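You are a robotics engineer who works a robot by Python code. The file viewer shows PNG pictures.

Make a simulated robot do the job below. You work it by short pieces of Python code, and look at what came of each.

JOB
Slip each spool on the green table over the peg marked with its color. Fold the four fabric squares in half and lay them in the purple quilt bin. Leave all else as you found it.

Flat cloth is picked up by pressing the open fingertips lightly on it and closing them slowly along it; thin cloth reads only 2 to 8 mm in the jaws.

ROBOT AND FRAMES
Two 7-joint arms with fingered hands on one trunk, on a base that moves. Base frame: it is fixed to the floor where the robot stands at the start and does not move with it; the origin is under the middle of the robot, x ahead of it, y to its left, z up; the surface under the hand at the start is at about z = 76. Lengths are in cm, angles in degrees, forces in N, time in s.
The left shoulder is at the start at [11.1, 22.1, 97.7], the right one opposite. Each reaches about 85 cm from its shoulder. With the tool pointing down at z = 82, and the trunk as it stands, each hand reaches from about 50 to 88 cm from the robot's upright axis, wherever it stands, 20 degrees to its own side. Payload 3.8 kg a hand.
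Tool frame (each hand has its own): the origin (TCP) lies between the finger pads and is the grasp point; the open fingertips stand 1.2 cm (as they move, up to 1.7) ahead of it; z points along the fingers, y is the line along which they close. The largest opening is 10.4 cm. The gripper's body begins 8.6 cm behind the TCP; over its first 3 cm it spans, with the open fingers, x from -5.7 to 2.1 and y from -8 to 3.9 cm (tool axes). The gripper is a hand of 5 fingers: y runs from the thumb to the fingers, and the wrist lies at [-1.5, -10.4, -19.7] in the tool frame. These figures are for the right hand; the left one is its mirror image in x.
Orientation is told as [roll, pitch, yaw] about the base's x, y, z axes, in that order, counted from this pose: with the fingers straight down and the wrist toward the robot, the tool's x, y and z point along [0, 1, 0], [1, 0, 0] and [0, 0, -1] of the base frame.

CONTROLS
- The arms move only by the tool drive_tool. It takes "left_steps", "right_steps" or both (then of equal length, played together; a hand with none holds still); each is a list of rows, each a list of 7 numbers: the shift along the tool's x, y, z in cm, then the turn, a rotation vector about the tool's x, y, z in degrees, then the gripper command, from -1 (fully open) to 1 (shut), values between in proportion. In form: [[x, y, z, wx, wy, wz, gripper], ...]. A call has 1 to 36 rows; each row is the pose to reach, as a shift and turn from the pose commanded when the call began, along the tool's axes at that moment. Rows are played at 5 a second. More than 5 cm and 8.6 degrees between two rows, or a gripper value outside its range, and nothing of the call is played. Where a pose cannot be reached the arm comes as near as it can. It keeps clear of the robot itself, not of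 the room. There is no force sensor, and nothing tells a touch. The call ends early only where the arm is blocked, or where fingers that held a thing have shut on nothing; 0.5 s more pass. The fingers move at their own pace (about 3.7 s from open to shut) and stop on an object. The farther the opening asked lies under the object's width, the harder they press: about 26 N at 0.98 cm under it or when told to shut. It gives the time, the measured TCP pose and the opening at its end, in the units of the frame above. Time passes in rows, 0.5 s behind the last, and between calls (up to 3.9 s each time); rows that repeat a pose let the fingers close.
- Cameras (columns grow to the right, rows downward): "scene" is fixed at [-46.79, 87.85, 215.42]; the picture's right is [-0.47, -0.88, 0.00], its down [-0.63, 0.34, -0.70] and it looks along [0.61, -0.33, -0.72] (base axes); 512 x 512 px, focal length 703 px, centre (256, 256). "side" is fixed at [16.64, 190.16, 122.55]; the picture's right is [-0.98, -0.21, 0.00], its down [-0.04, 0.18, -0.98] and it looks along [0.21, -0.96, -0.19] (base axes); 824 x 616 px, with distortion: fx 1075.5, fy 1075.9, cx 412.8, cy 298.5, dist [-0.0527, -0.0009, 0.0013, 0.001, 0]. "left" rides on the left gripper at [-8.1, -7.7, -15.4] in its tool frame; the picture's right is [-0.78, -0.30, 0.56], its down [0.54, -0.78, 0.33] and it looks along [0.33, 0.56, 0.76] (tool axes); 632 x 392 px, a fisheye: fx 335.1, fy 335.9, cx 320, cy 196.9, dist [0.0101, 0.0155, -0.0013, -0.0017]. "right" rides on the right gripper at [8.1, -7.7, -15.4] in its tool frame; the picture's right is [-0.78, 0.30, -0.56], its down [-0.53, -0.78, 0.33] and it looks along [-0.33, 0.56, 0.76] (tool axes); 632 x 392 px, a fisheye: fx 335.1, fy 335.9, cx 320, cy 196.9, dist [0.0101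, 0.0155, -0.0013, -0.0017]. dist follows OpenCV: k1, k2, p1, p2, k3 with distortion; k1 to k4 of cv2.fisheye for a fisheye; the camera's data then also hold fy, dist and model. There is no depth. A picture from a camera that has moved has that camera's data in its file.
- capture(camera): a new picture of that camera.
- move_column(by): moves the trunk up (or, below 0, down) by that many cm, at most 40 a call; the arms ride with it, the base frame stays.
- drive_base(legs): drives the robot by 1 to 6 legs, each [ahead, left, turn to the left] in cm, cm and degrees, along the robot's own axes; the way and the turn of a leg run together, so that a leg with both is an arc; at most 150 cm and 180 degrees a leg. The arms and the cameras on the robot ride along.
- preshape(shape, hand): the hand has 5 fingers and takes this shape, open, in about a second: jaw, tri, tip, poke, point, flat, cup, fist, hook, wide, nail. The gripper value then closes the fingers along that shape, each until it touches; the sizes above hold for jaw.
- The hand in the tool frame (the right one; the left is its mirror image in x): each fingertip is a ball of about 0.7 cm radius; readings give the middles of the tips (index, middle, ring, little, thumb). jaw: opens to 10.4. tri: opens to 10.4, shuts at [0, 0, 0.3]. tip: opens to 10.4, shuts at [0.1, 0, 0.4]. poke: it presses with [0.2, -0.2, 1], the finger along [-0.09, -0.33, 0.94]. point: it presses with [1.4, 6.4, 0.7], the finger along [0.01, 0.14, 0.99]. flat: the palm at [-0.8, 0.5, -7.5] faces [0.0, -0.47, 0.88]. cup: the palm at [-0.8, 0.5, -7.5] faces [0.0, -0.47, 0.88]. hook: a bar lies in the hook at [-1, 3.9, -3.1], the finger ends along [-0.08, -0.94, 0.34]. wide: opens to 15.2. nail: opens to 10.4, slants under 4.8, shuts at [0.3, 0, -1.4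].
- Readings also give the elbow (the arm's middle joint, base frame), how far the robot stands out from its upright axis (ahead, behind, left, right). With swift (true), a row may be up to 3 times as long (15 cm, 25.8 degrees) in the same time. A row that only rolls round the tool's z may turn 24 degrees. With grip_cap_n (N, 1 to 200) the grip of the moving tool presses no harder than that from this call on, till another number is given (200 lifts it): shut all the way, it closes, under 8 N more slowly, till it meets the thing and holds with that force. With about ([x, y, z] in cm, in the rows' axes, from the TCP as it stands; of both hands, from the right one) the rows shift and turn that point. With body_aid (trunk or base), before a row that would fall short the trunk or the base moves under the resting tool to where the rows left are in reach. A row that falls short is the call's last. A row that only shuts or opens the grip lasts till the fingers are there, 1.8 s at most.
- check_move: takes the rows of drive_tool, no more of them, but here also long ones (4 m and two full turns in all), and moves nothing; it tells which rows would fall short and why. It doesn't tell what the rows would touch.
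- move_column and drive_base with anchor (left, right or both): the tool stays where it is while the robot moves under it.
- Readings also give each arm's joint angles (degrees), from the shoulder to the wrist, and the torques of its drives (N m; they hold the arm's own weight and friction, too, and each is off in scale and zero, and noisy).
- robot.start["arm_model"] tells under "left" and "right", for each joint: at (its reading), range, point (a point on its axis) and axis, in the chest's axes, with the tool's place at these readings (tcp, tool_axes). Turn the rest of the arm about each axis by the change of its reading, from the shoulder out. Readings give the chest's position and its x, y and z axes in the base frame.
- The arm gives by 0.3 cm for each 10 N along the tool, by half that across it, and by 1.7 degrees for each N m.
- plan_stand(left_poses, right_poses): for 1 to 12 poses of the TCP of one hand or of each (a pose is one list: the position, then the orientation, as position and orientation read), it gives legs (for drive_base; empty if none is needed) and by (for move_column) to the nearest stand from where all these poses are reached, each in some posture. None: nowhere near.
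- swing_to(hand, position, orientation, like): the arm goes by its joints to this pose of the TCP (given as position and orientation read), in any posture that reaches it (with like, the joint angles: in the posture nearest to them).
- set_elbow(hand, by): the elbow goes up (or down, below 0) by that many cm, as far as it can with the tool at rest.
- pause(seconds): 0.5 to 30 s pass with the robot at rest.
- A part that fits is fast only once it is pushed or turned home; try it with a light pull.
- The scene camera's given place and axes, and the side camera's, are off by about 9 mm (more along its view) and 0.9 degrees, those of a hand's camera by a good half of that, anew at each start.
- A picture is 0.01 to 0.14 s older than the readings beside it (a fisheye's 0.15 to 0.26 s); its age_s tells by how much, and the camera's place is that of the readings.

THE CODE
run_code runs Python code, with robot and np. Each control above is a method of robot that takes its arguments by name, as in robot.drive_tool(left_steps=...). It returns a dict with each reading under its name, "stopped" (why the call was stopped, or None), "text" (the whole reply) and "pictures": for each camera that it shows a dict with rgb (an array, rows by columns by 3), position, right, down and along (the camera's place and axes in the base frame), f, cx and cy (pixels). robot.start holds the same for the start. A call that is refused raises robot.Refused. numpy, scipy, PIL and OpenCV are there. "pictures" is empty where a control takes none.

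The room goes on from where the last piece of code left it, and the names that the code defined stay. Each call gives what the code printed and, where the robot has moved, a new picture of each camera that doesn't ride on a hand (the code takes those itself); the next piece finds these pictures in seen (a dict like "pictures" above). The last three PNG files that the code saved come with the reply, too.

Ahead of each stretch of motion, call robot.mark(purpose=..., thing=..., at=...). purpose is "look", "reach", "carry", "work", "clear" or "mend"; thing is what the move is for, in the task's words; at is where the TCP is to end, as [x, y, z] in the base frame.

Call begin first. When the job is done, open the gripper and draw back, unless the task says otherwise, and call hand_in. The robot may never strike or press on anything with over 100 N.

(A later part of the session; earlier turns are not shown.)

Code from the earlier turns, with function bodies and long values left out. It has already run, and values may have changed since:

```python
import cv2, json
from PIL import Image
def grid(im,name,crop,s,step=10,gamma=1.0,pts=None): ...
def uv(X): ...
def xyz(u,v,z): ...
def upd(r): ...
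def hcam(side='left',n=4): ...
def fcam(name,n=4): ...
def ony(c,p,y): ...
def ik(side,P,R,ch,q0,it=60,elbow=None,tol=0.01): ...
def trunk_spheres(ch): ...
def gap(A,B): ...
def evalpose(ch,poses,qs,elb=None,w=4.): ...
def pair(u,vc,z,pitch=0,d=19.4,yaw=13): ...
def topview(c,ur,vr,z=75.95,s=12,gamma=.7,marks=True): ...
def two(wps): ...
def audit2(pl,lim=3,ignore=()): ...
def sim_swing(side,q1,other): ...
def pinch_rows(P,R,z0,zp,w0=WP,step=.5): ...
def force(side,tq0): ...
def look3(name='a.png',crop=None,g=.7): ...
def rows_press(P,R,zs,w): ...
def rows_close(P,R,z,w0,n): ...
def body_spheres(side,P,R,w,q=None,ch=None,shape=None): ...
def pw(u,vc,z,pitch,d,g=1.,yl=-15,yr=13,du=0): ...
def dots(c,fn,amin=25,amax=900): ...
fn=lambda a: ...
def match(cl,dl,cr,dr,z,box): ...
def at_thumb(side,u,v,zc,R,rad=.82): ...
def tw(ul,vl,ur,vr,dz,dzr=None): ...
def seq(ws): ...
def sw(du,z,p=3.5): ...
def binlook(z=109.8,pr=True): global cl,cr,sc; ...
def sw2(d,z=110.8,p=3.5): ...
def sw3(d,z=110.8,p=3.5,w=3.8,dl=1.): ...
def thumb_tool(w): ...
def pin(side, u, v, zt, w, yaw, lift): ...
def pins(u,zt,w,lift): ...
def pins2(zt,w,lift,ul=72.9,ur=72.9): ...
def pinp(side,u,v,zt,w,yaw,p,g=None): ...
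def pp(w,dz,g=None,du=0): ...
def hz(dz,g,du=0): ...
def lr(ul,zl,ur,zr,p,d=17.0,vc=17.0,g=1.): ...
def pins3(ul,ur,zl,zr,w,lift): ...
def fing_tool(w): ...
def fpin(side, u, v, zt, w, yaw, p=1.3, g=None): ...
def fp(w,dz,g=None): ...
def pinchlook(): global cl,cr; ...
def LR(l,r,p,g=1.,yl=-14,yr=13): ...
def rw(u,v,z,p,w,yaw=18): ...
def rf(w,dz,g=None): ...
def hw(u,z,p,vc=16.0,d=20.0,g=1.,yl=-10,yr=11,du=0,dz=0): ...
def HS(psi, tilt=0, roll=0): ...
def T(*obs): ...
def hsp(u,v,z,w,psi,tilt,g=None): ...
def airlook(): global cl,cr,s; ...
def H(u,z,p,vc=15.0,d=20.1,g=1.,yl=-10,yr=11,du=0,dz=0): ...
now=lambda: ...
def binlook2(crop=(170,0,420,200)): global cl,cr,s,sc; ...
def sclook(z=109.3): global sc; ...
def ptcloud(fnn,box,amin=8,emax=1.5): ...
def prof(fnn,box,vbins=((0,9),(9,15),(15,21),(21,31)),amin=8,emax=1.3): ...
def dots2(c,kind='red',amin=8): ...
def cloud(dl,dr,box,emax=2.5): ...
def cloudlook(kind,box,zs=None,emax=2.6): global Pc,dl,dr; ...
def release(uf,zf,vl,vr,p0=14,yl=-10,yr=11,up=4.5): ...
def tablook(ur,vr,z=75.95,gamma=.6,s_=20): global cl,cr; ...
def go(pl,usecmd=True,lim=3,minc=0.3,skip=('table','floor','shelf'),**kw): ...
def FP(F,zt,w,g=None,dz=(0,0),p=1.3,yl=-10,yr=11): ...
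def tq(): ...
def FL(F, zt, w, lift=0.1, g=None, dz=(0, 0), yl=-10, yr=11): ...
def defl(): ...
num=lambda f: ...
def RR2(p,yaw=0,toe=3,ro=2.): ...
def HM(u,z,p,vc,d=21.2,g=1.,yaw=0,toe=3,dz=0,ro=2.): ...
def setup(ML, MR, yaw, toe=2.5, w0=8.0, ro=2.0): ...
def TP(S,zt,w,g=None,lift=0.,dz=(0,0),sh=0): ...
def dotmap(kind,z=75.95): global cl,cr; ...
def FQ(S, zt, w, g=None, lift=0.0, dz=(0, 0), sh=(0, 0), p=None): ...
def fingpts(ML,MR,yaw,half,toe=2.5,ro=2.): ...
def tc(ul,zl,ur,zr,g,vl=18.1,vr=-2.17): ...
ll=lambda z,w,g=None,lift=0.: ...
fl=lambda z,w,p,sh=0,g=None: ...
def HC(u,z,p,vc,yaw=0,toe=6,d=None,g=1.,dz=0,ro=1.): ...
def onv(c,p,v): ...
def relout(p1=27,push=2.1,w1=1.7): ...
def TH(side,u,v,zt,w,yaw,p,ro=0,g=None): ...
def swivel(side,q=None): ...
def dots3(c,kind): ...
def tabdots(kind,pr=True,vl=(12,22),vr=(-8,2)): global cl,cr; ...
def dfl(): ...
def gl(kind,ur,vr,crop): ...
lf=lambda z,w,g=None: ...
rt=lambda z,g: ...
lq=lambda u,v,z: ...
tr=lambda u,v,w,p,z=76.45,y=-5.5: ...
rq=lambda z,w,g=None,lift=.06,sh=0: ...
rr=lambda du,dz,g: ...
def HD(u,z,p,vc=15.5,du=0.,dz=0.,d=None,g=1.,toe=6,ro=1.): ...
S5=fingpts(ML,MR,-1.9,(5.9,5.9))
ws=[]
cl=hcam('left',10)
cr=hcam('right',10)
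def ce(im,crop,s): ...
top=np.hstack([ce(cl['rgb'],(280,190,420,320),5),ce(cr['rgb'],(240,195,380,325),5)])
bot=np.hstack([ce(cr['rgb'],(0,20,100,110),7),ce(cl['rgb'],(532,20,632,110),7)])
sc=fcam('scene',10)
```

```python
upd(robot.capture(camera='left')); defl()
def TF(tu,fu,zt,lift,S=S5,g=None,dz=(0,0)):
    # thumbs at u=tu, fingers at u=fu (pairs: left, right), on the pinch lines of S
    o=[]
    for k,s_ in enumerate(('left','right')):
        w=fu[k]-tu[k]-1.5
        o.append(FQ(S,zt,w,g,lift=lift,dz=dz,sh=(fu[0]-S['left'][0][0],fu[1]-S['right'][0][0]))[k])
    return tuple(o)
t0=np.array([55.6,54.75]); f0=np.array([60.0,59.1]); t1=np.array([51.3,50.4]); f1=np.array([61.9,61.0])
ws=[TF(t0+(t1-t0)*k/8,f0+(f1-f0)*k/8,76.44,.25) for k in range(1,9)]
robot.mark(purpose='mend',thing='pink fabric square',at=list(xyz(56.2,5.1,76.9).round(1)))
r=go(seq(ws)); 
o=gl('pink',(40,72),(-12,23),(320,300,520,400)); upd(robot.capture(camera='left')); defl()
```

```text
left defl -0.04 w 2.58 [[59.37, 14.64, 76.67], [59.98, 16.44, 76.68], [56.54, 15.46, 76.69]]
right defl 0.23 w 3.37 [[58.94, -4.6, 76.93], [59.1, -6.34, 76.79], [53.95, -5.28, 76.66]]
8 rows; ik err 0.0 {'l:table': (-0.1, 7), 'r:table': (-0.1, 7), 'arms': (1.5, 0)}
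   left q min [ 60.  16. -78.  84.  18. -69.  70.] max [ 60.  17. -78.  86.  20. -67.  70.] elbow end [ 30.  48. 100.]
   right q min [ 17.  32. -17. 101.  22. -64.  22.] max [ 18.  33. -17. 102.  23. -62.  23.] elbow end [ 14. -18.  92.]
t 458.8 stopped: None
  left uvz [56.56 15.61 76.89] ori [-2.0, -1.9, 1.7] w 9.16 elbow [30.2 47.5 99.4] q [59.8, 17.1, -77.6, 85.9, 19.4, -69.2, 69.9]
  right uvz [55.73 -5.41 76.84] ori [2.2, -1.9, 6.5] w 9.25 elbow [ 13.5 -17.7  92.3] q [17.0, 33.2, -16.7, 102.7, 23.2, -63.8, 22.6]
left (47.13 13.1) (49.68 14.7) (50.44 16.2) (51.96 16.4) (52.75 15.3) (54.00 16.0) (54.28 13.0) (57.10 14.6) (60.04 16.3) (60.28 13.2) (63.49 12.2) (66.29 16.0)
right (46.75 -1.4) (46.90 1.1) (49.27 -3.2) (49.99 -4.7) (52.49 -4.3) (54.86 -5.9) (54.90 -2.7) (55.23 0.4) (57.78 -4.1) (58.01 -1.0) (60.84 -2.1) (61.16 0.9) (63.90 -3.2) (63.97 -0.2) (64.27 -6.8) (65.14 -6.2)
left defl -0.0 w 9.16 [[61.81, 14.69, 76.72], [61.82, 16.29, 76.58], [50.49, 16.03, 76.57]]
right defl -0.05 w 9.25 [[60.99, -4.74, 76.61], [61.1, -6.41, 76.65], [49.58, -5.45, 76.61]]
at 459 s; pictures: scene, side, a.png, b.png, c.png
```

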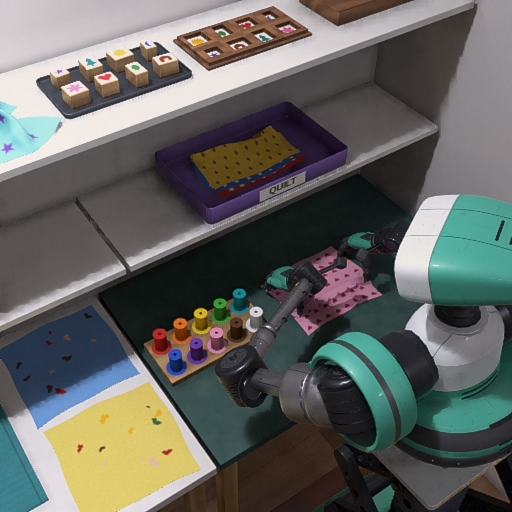

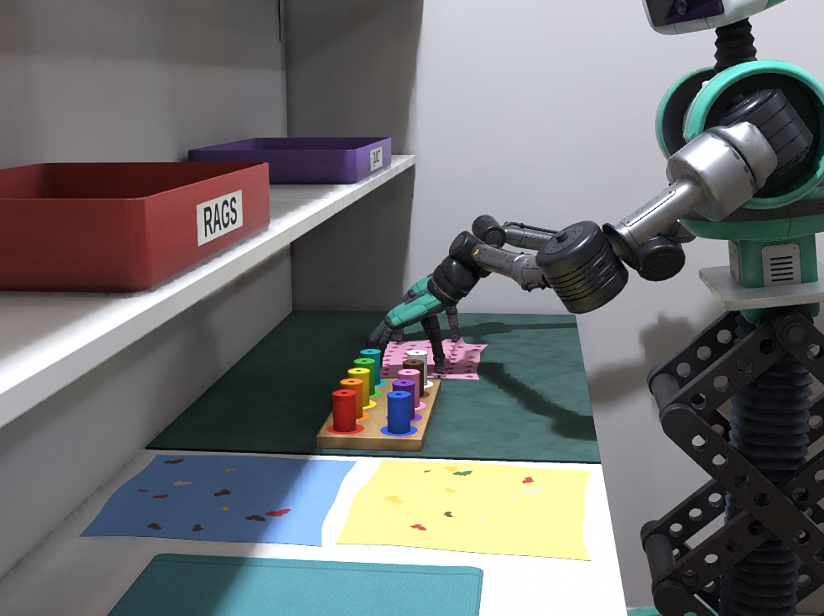

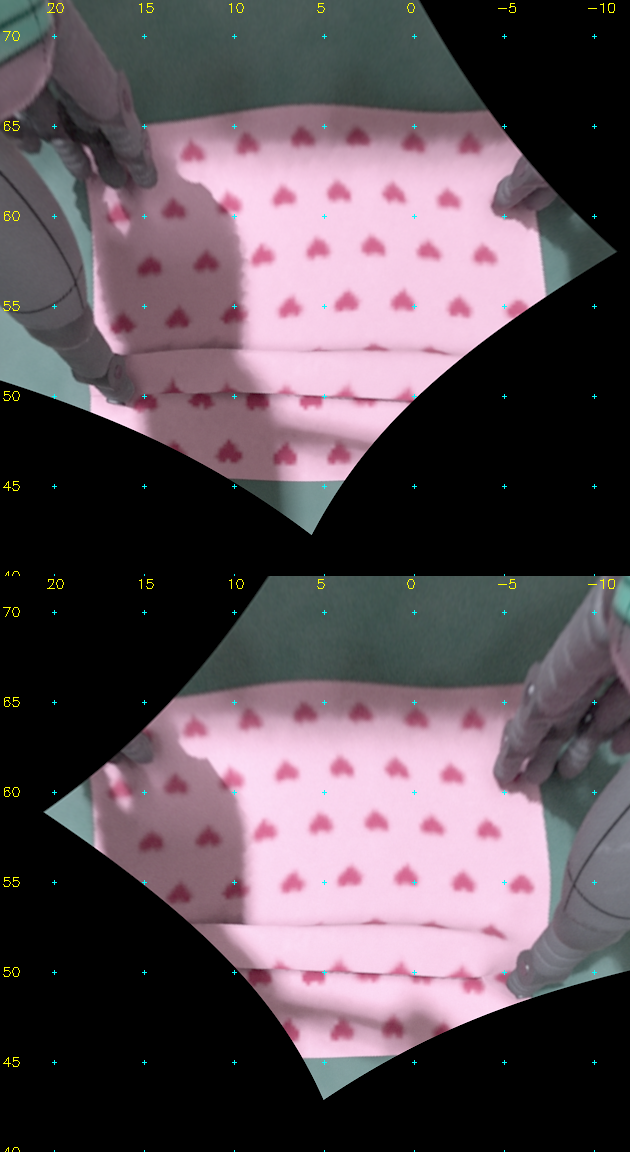

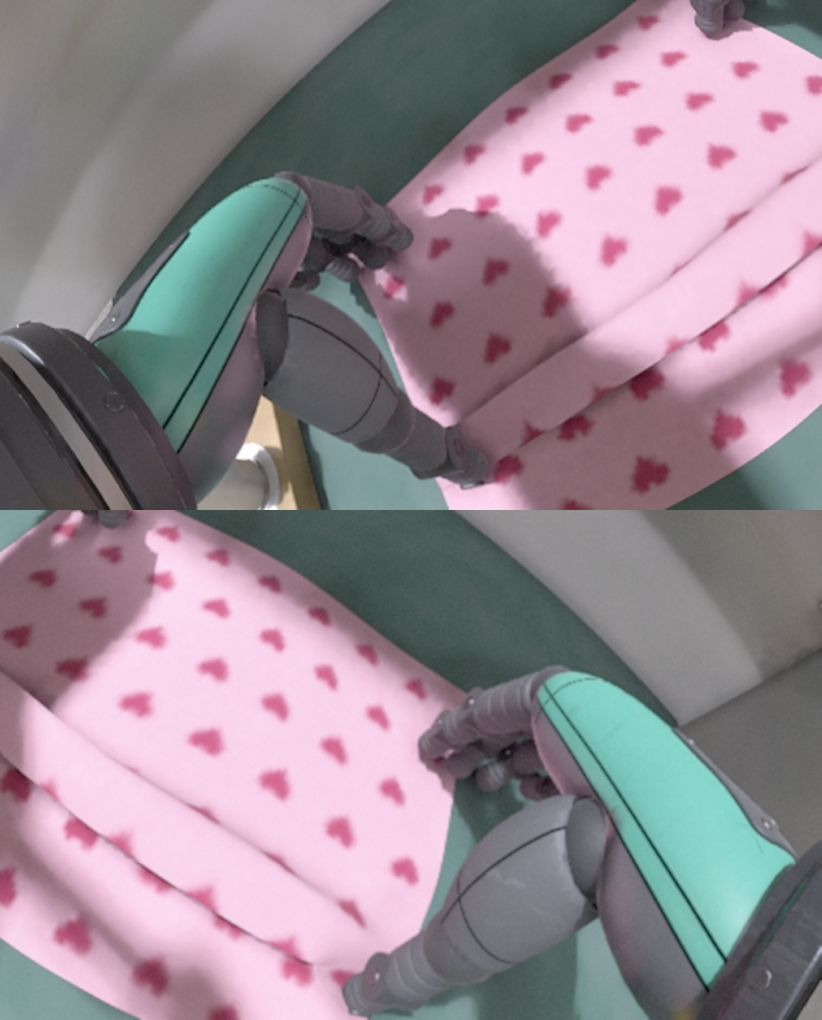

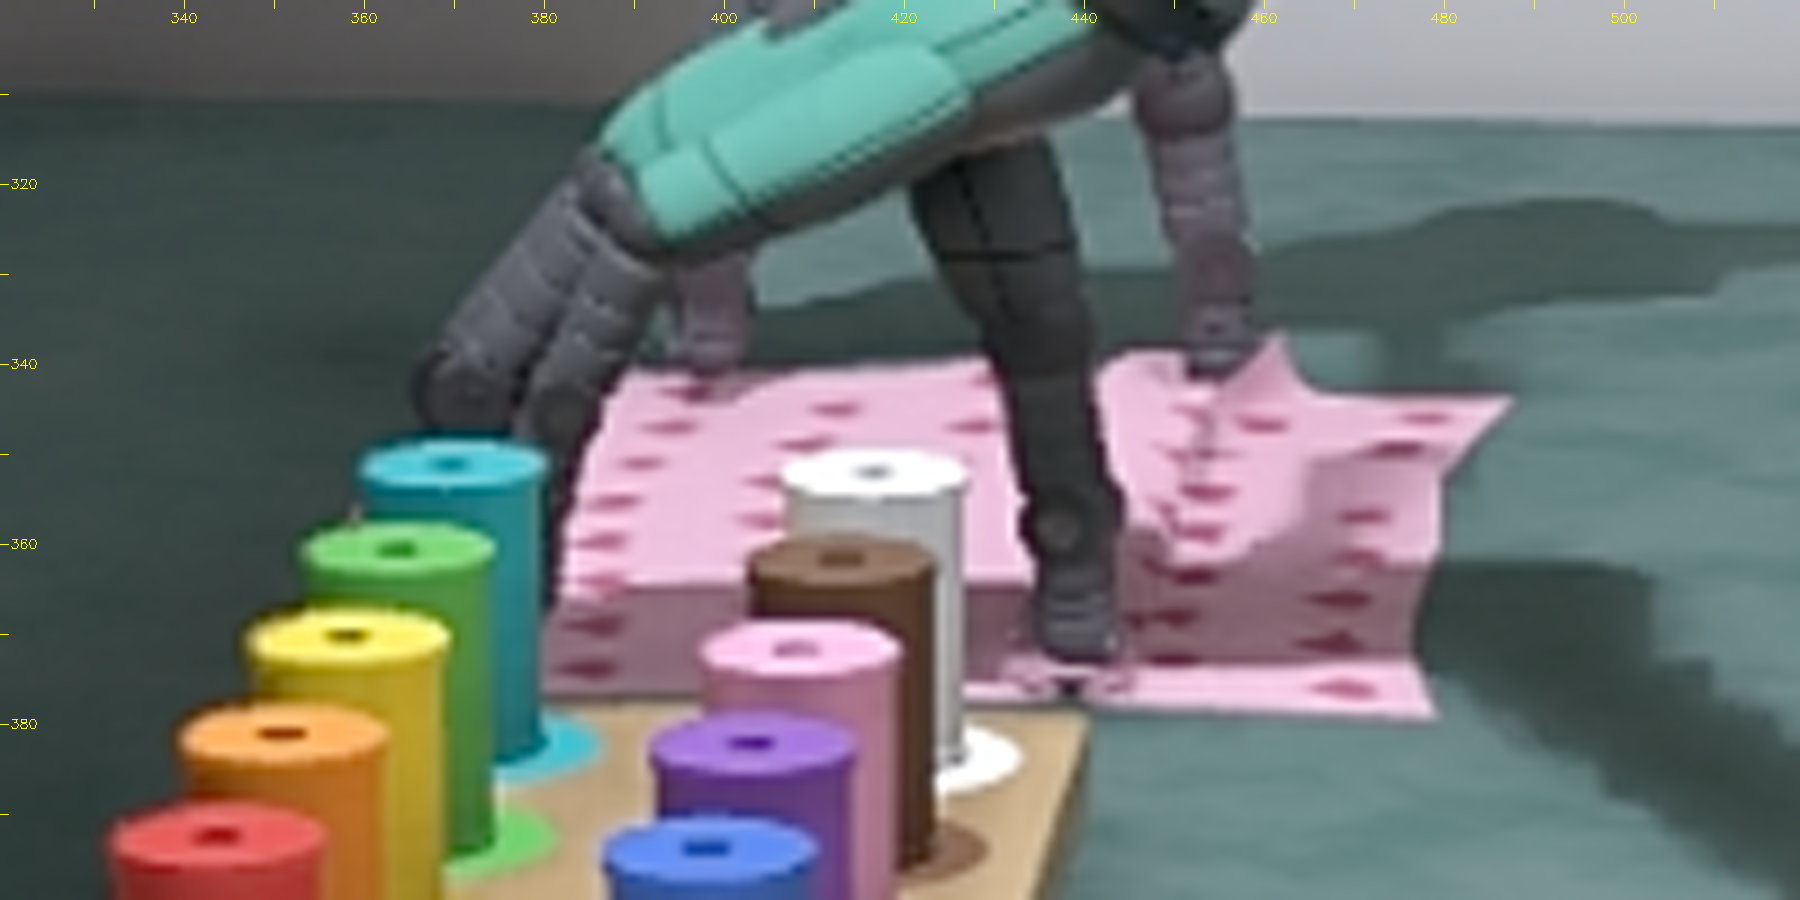

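```python
o=gl('pink',(40,72),(-12,23),(400,320,500,390))
Image.fromarray(np.vstack([topview(c,(43,60),(-10,21),z=75.95,s=36,gamma=1.1) for c in (cl,cr)])).save('a.png')
r_=robot.capture(camera='left'); print([k for k in r_.keys()]); print(r_['text'][:300])
sc=fcam('scene',8); Image.fromarray(topview(sc,(38,70),(-12,24),z=75.9,s=24,gamma=.9)).save('b.png')
```

```text
left (47.13 13.0) (49.68 14.7) (50.44 16.2) (51.97 16.4) (52.75 15.3) (54.00 16.0) (54.27 13.0) (57.10 14.6) (60.04 16.3) (60.28 13.2) (63.49 12.2) (66.27 16.0)
right (46.75 -1.4) (49.27 -3.2) (49.98 -4.8) (52.49 -4.3) (54.87 -5.9) (54.90 -2.7) (55.23 0.4) (57.78 -4.1) (58.01 -1.0) (60.84 -2.1) (61.16 0.9) (63.90 -3.2) (63.97 -0.2) (64.30 -6.8)
['stopped', 'text', 'taken', 'pictures']
taken
at 459 s; pictures: c.png, a.png, b.png
```

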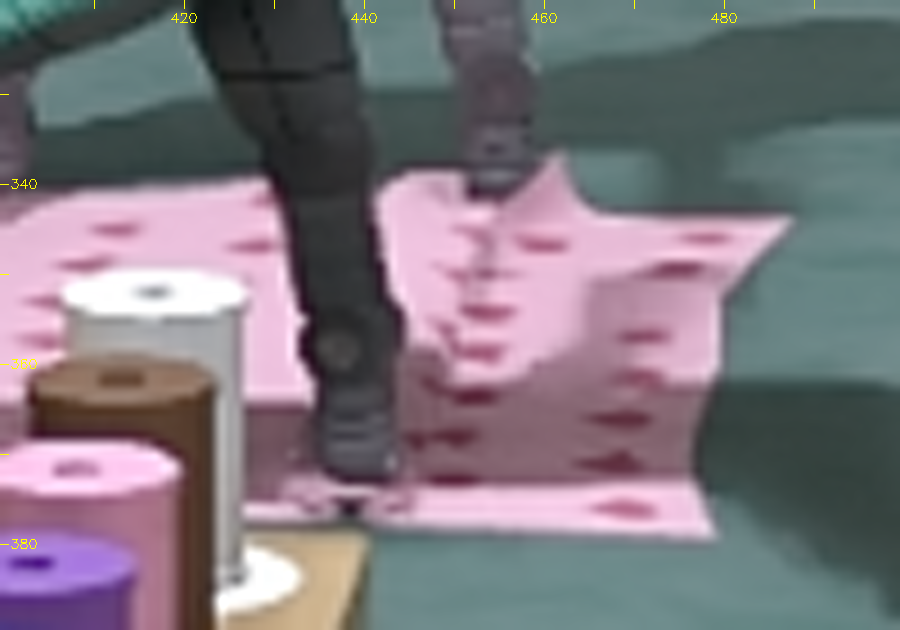

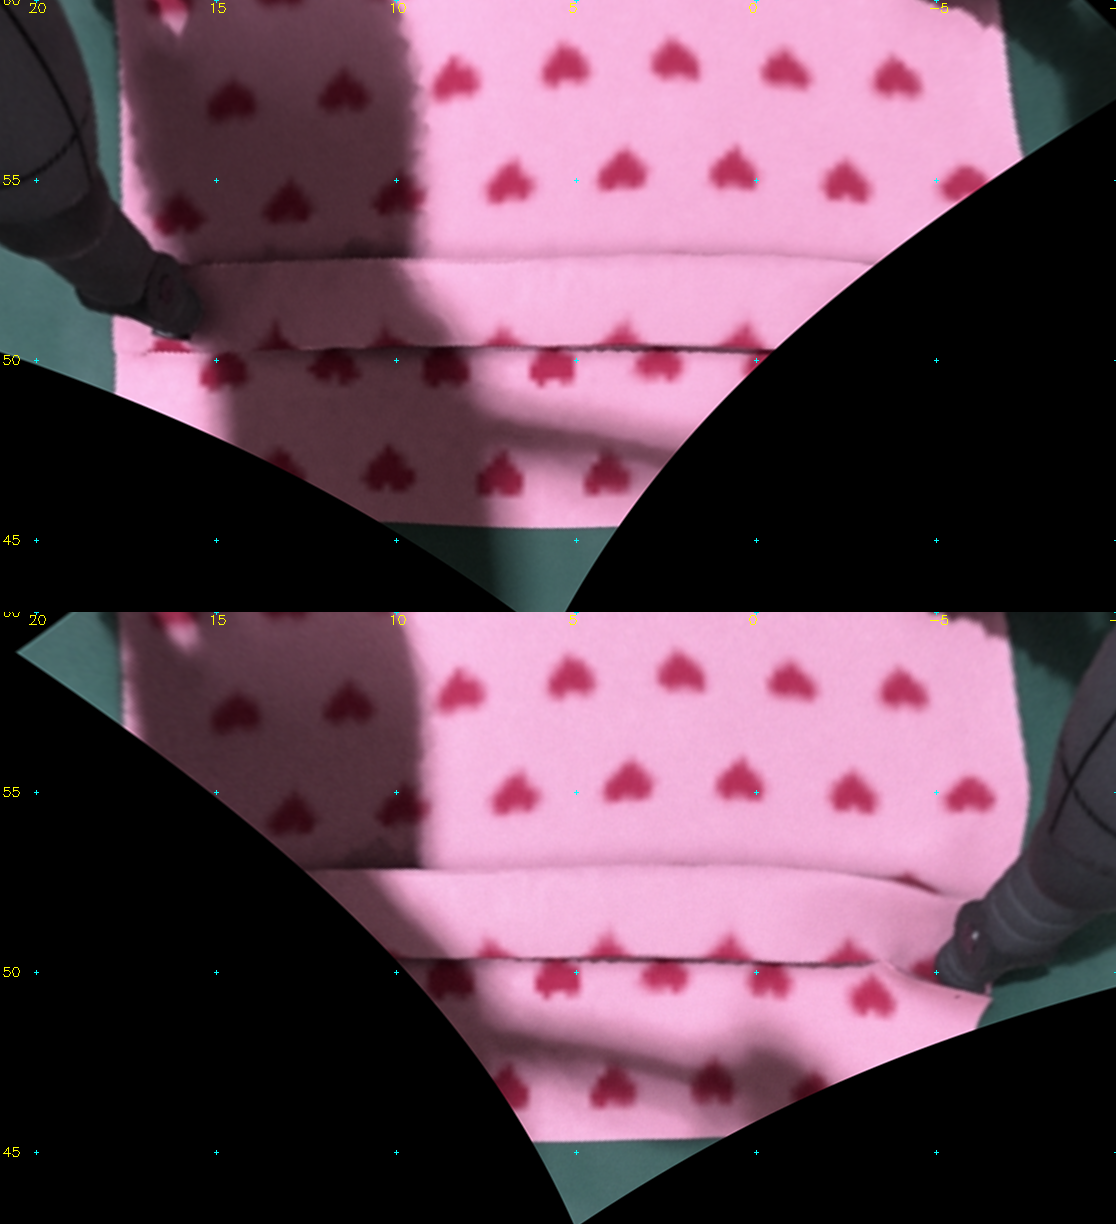

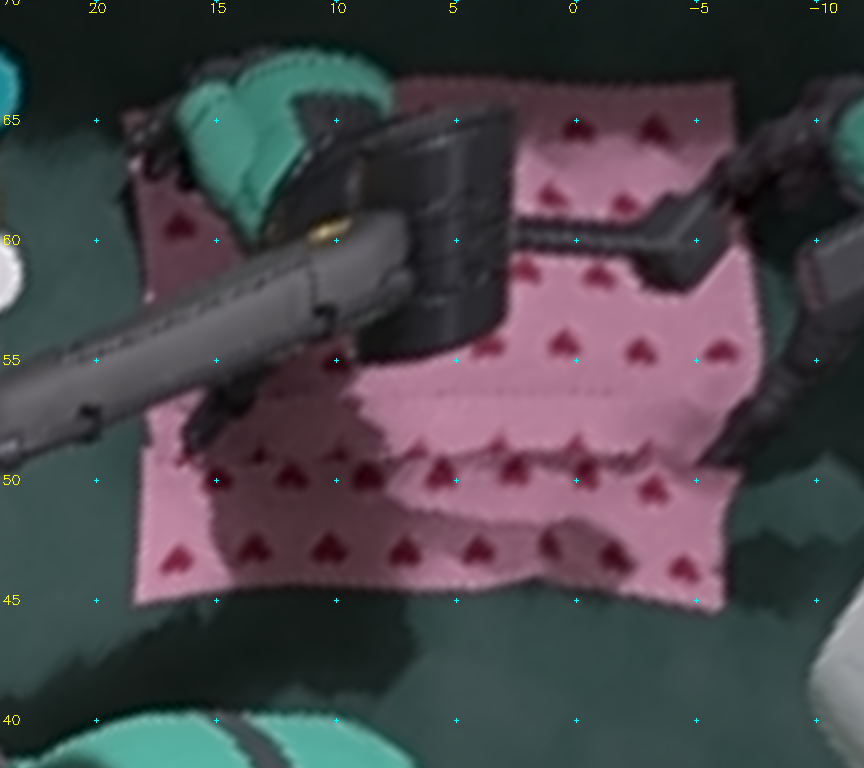

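```python
def T2(ul,ur,zt,w,p,vl=15.95,vr=-4.6):
    return (TH('left',ul,vl,zt,w,-4.4,p,-2.),TH('right',ur,vr,zt,w,.6,p,2.))
ws=[T2(51.1,50.2,77.3,9,3,15.95,-5.3),T2(50.2,49.4,78.3,8.6,4.5,16.05,-5.0),T2(48.5,47.8,78.2,8.3,5,16.1,-4.75),T2(47.8,47.1,77.2,8,5,16.15,-4.6),T2(47.7,47.0,76.43,8,5,16.15,-4.55)]
for f in (.08,.25,.45,.65,.85,1.0):
    ws.append(T2(47.7-5.8*f,47.0-4.6*f,76.43,8,5,16.15+.15*f,-4.55))
ws.append(T2(41.9,42.4,77.2,8,5,16.3,-4.55)); ws.append(T2(43.0,43.4,78.3,8,4,16.25,-4.6)); ws.append(T2(45.5,45.8,78.6,8,3,16.15,-4.7));ws.append(T2(48.0,48.3,78.4,8,2,16.1,-4.8))
r=go(seq(ws)); defl()
if r: o=gl('pink',(36,68),(-12,23),(340,300,540,400))
```

```text
15 rows; ik err 0.0 {'l:table': (-0.1, 10), 'r:table': (-0.1, 10), 'arms': (1.1, 4)}
   left q min [ 53.  18. -83.  88.   8. -81.  71.] max [ 60.  25. -78. 109.  19. -70.  81.] elbow end [29. 49. 99.]
   right q min [ -3.  34. -16. 105.  17. -67.  23.] max [ 16.  39. -10. 123.  23. -61.  30.] elbow end [ 12. -19.  93.]
t 463.0 stopped: None
  left uvz [52.81 15.74 78.85] ori [-2.1, -1.8, 1.6] w 8.25 elbow [29.8 49.3 99.5] q [59.5, 20.9, -78.5, 96.9, 18.9, -75.6, 73.4]
  right uvz [53.14 -4.77 78.82] ori [2.0, -1.9, 6.6] w 8.01 elbow [ 11.7 -18.6  92.4] q [12.8, 35.3, -14.8, 111.1, 22.8, -67.7, 25.2]
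left defl 0.0 w 8.25 [[57.44, 14.77, 78.64], [57.57, 16.4, 78.58], [48.01, 16.12, 78.42]]
right defl -0.03 w 8.01 [[57.83, -4.13, 78.62], [57.93, -5.83, 78.52], [48.41, -4.7, 78.43]]
left (44.22 15.1) (44.63 12.2) (47.02 16.9) (47.37 15.7) (47.49 13.9) (48.69 17.5) (49.81 17.5) (50.37 15.5) (50.62 12.5) (53.13 16.9) (53.48 13.8) (56.46 15.3) (56.64 12.2) (59.51 13.8) (62.52 15.8) (62.84 13.0) (63.68 17.4)
right (42.73 1.5) (45.27 -3.1) (45.60 -0.1) (47.89 -5.4) (47.96 -4.6) (48.44 -1.8) (48.65 1.4) (51.24 -3.6) (51.49 -0.3) (54.18 -5.2) (54.27 -2.0) (54.55 1.2) (57.23 -3.4) (57.45 -0.3) (57.76 -5.6) (60.33 -1.3) (60.41 -4.2) (60.68 1.7) (62.65 -5.4) (63.43 -2.5) (63.52 0.6) (63.98 -7.3)
at 463 s; pictures: scene, side, a.png, b.png, c.png
```

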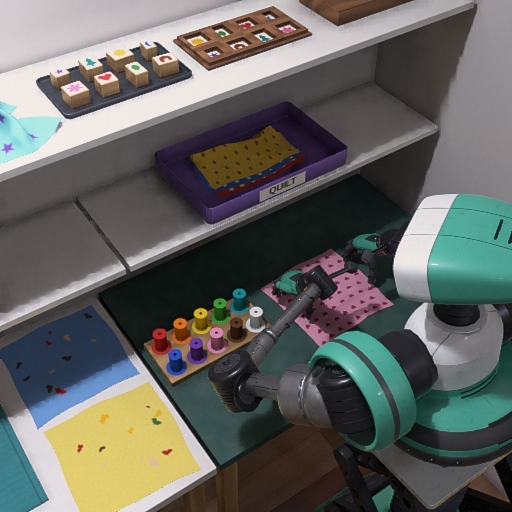

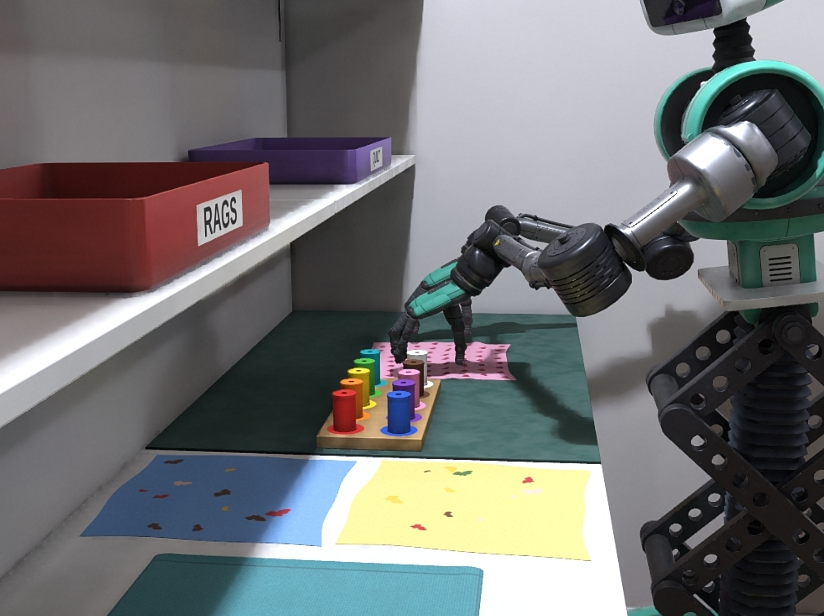

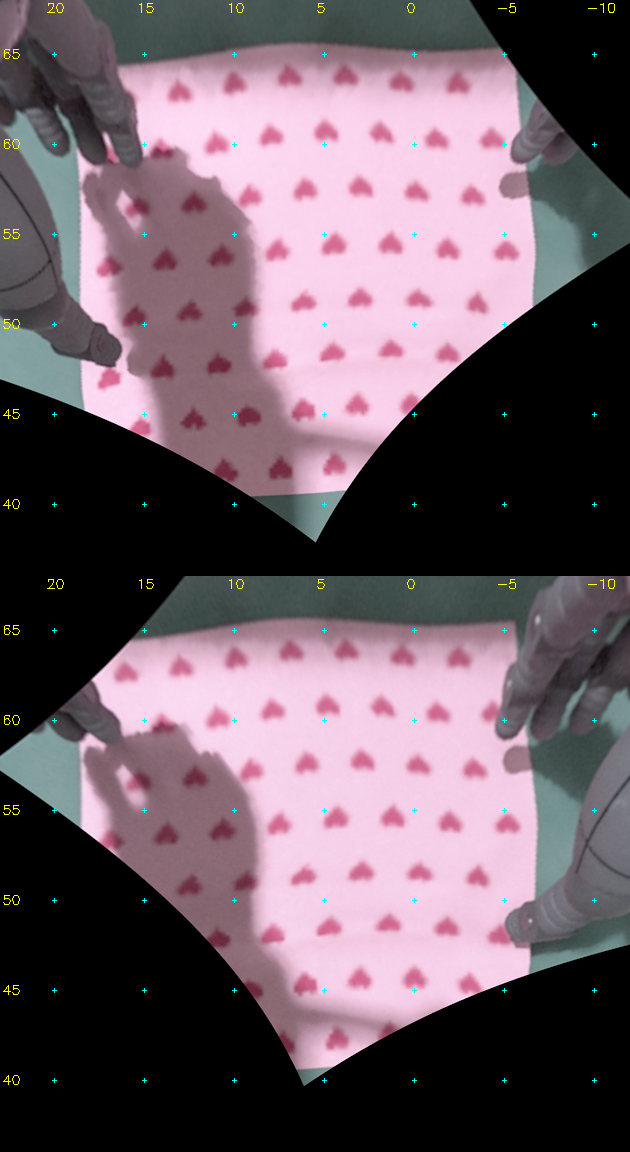

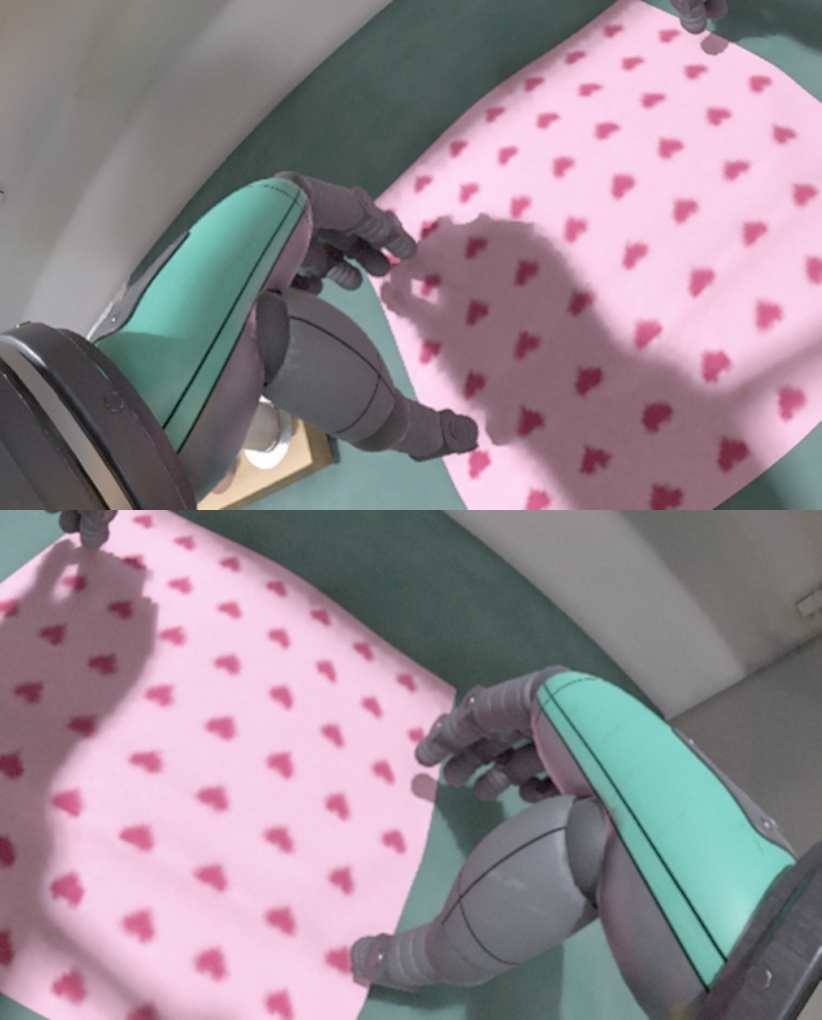

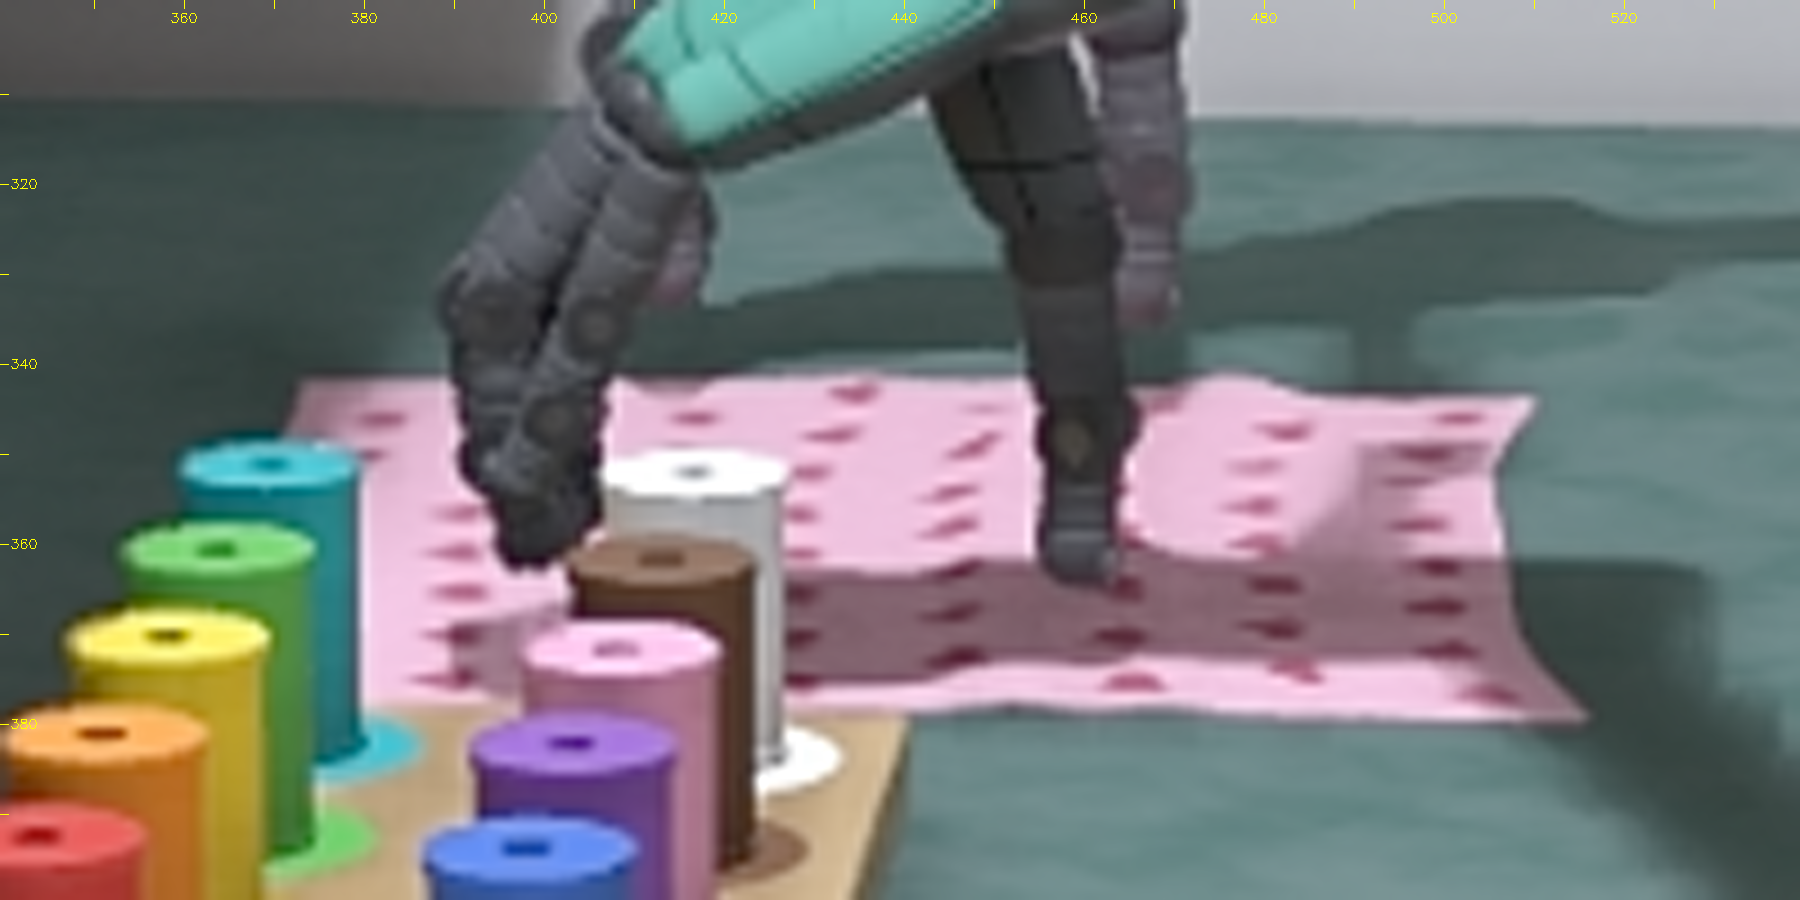

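```python
ML=np.array([51.75,16.5]); MR=np.array([52.65,-4.75]); S6=fingpts(ML,MR,1.0,(6.85,6.85))
ws=[FQ(S6,77.8,8,lift=.15),FQ(S6,77.0,8,lift=.06),FQ(S6,76.46,8,lift=.06),FQ(S6,76.46,8,lift=.06)]+[FQ(S6,76.46,w,lift=.06) for w in (7.6,7.2,6.8,6.4,6.0)]
print([uv(ws[2][k][0]+ws[2][k][1]@thumb_tool(8)).round(2) for k in (0,1)])
robot.mark(purpose='reach',thing='pink fabric square',at=list(xyz(54.5,5.9,76.9).round(1)))
r=go(seq(ws)); defl()
if r: o=gl('pink',(36,68),(-12,23),(360,300,540,400))
```

```text
[array([49.1 , 16.57, 76.46]), array([50.  , -4.91, 76.46])]
9 rows; ik err 0.0 {'l:table': (-0.1, 2), 'r:table': (-0.1, 2), 'arms': (1.8, 8)}
   left q min [ 59.  19. -79.  90.  18. -76.  74.] max [ 59.  20. -78.  94.  19. -73.  75.] elbow end [30. 48. 99.]
   right q min [ 16.  33. -18. 102.  25. -66.  20.] max [ 18.  35. -17. 106.  26. -64.  21.] elbow end [ 14. -18.  92.]
t 465.3 stopped: None
  left uvz [54.76 16.38 76.92] ori [-2.1, -0.8, 4.2] w 6.41 elbow [29.8 48.4 99.1] q [58.7, 18.9, -77.7, 90.1, 18.9, -72.9, 73.0]
  right uvz [55.72 -4.57 76.9 ] ori [2.0, -0.8, 9.6] w 6.01 elbow [ 14.1 -17.7  92.5] q [18.6, 33.4, -17.9, 101.9, 25.7, -64.6, 19.7]
left defl 0.1 w 6.41 [[58.41, 15.7, 76.61], [58.49, 17.34, 76.53], [50.48, 16.55, 76.57]]
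right defl 0.08 w 6.01 [[59.39, -3.77, 76.61], [59.42, -5.39, 76.51], [51.73, -4.8, 76.53]]
left (45.34 12.1) (47.75 16.8) (48.17 13.8) (49.72 16.4) (49.88 17.7) (50.42 17.1) (50.91 15.4) (51.00 16.5) (51.02 12.5) (51.37 13.4) (51.42 17.4) (53.35 17.0) (53.54 13.7) (56.34 15.3) (56.56 12.1) (59.46 14.0) (60.94 14.7) (62.49 15.8) (62.73 13.0)
right (46.37 -0.2) (49.21 1.3) (49.33 -1.9) (49.51 -4.8) (51.22 -5.8) (52.16 -3.5) (54.21 -2.1) (54.47 1.1) (54.61 -4.7) (55.24 -5.1) (57.09 -3.4) (57.31 -0.3) (60.19 -1.4) (60.54 1.7) (63.25 -2.6) (63.35 0.5) (64.03 -5.6) (64.86 -4.8)
at 465 s; pictures: scene, side, a.png, b.png, c.png
```

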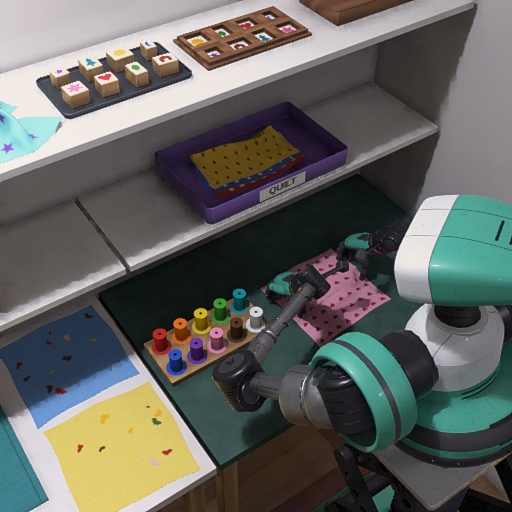

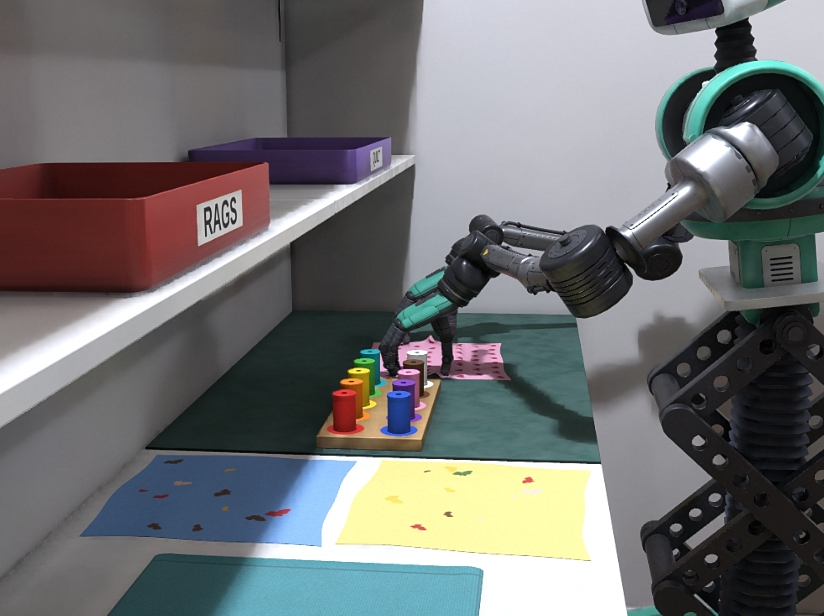

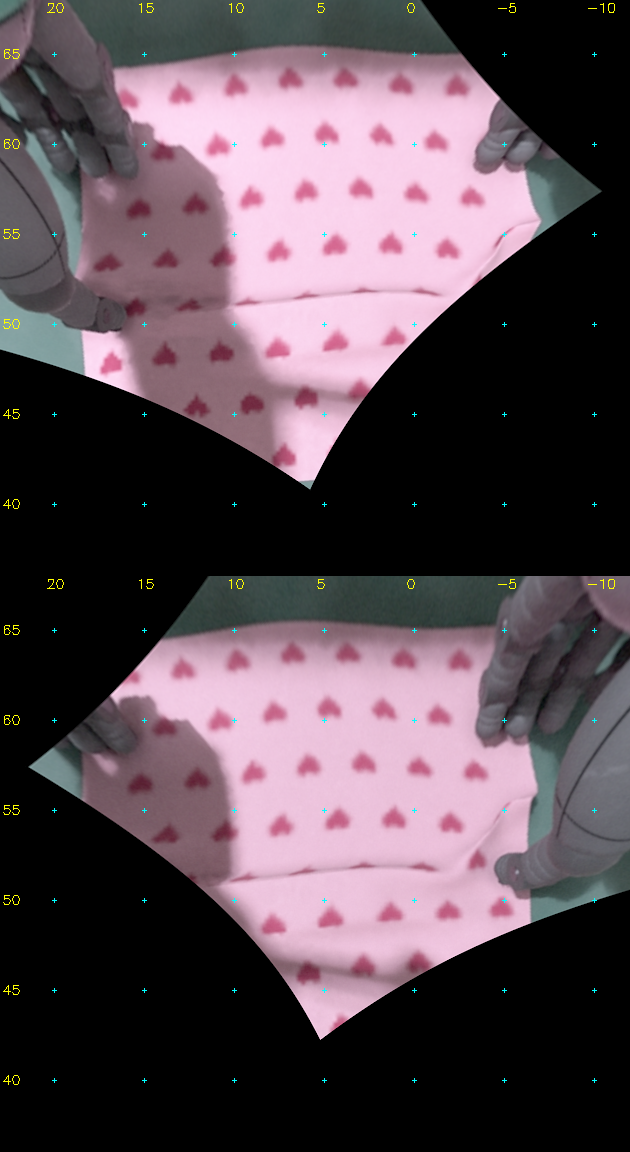

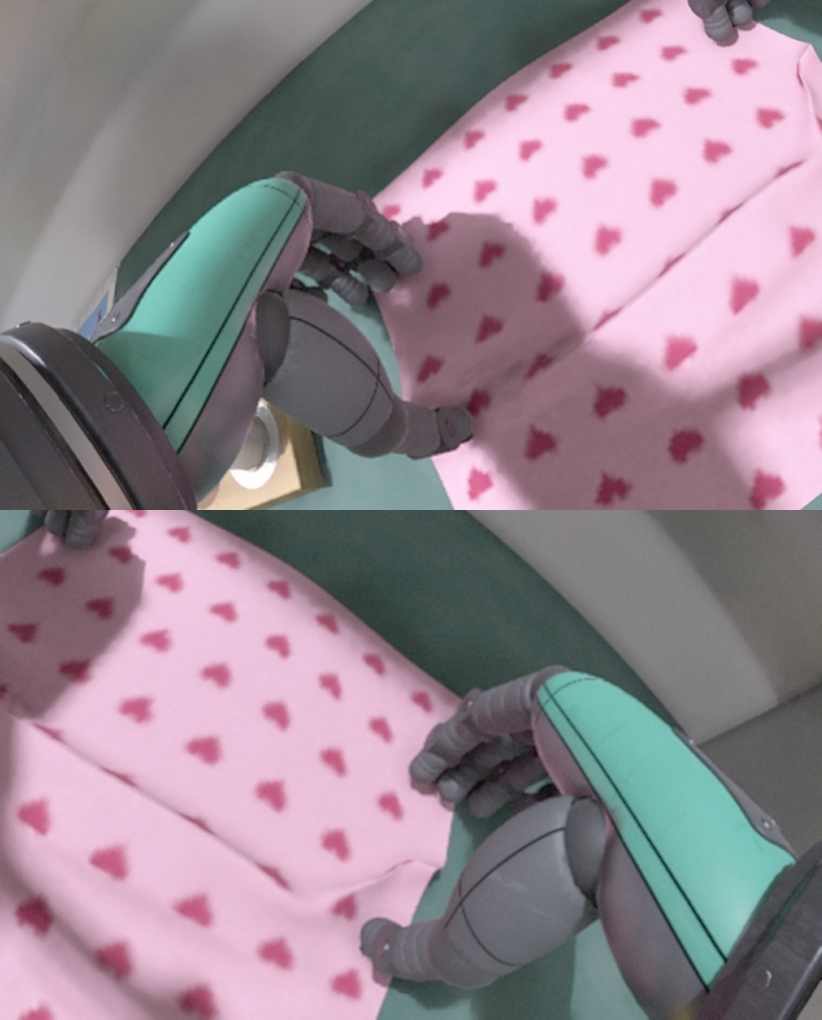

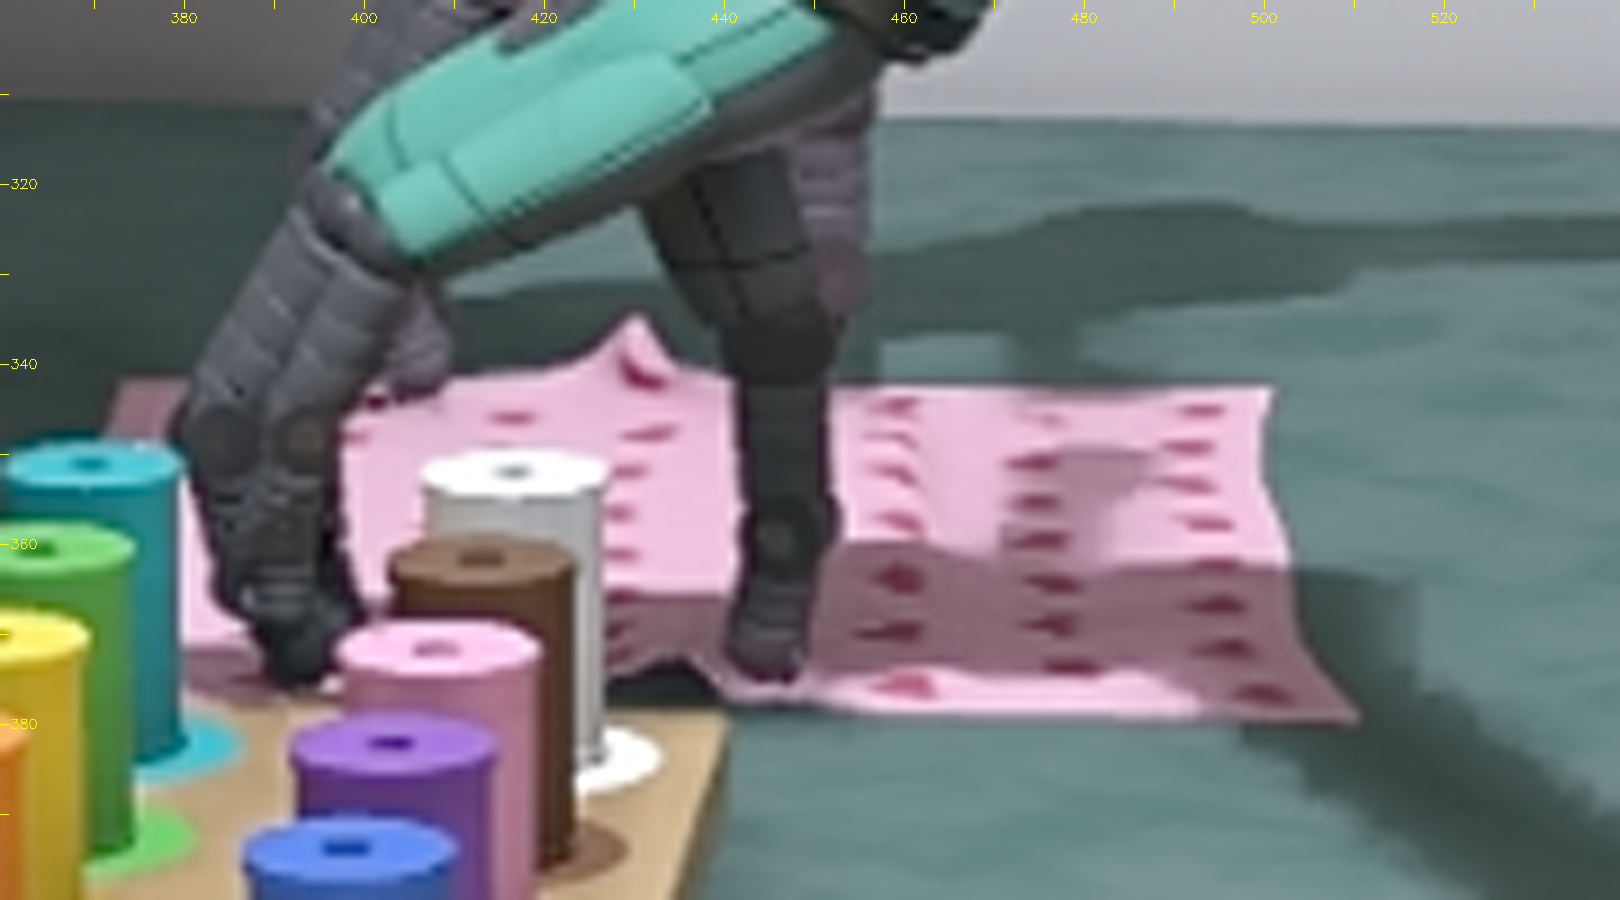

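```python
s=fcam('side',6); print(onv(s,[[434,372.5]],18.6).round(1),onv(s,[[430.5,334.5]],-6.7).round(1))
t0=np.array([51.1,52.0]); f0=np.array([58.6,59.5]); t1=np.array([52.0,52.8]); f1=np.array([55.8,56.6])
ws=[TF(t0+(t1-t0)*k/8,f0+(f1-f0)*k/8,76.45,.16,S=S6,dz=(0,.04)) for k in range(1,9)]
ws.append(ws[-1])
r=go(seq(ws)); defl()
o=gl('pink',(44,62),(-10,21),(380,320,500,390))
Image.fromarray(np.vstack([topview(c,(46,61),(-10,21),z=75.95,s=38,gamma=1.1) for c in (cl,cr)])).save('a.png')
```

```text
[[52.3 18.6 76.8]] [[55.3 -6.7 77.2]]
9 rows; ik err 0.0 {'l:table': (-0.1, 0), 'r:table': (-0.1, 0), 'arms': (1.6, 7)}
   left q min [ 58.  19. -79.  91.  15. -74.  74.] max [ 58.  20. -78.  93.  17. -73.  76.] elbow end [29. 49. 99.]
   right q min [ 14.  33. -18. 103.  24. -63.  20.] max [ 18.  34. -17. 105.  25. -62.  21.] elbow end [ 12. -18.  92.]
t 468.3 stopped: None
  left uvz [53.97 16.37 76.88] ori [-2.0, -3.5, 4.4] w 1.82 elbow [29.3 48.9 98.6] q [57.5, 20.0, -78.7, 93.3, 14.6, -73.7, 75.8]
  right uvz [54.94 -4.52 76.81] ori [2.2, -3.8, 9.5] w 1.53 elbow [ 12.4 -18.1  92.2] q [14.3, 34.2, -16.5, 105.3, 23.6, -61.1, 21.2]
left defl 0.03 w 1.82 [[55.43, 15.71, 76.71], [55.62, 17.41, 76.62], [52.94, 16.3, 76.74]]
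right defl -0.08 w 1.53 [[55.86, -3.92, 76.57], [56.22, -5.48, 76.54], [53.77, -4.49, 76.66]]
left (44.99 13.8) (47.69 15.4) (47.93 12.4) (50.69 17.0) (50.77 14.1) (52.16 17.3) (52.78 16.8) (56.37 12.1) (58.62 15.9) (58.84 15.0) (59.20 13.9) (62.03 16.0) (62.42 13.0) (62.81 17.2)
right (45.30 1.4) (45.94 -1.5) (48.41 -0.0) (48.44 -3.1) (51.12 -1.8) (51.42 -4.5) (54.47 -2.1) (54.58 1.0) (55.17 -5.6) (55.79 -3.8) (57.39 -0.4) (60.25 -1.4) (60.26 -4.0) (60.56 1.7) (62.51 -5.0) (63.36 -2.5) (63.37 0.6)
at 468 s; pictures: scene, side, b.png, c.png, a.png
```

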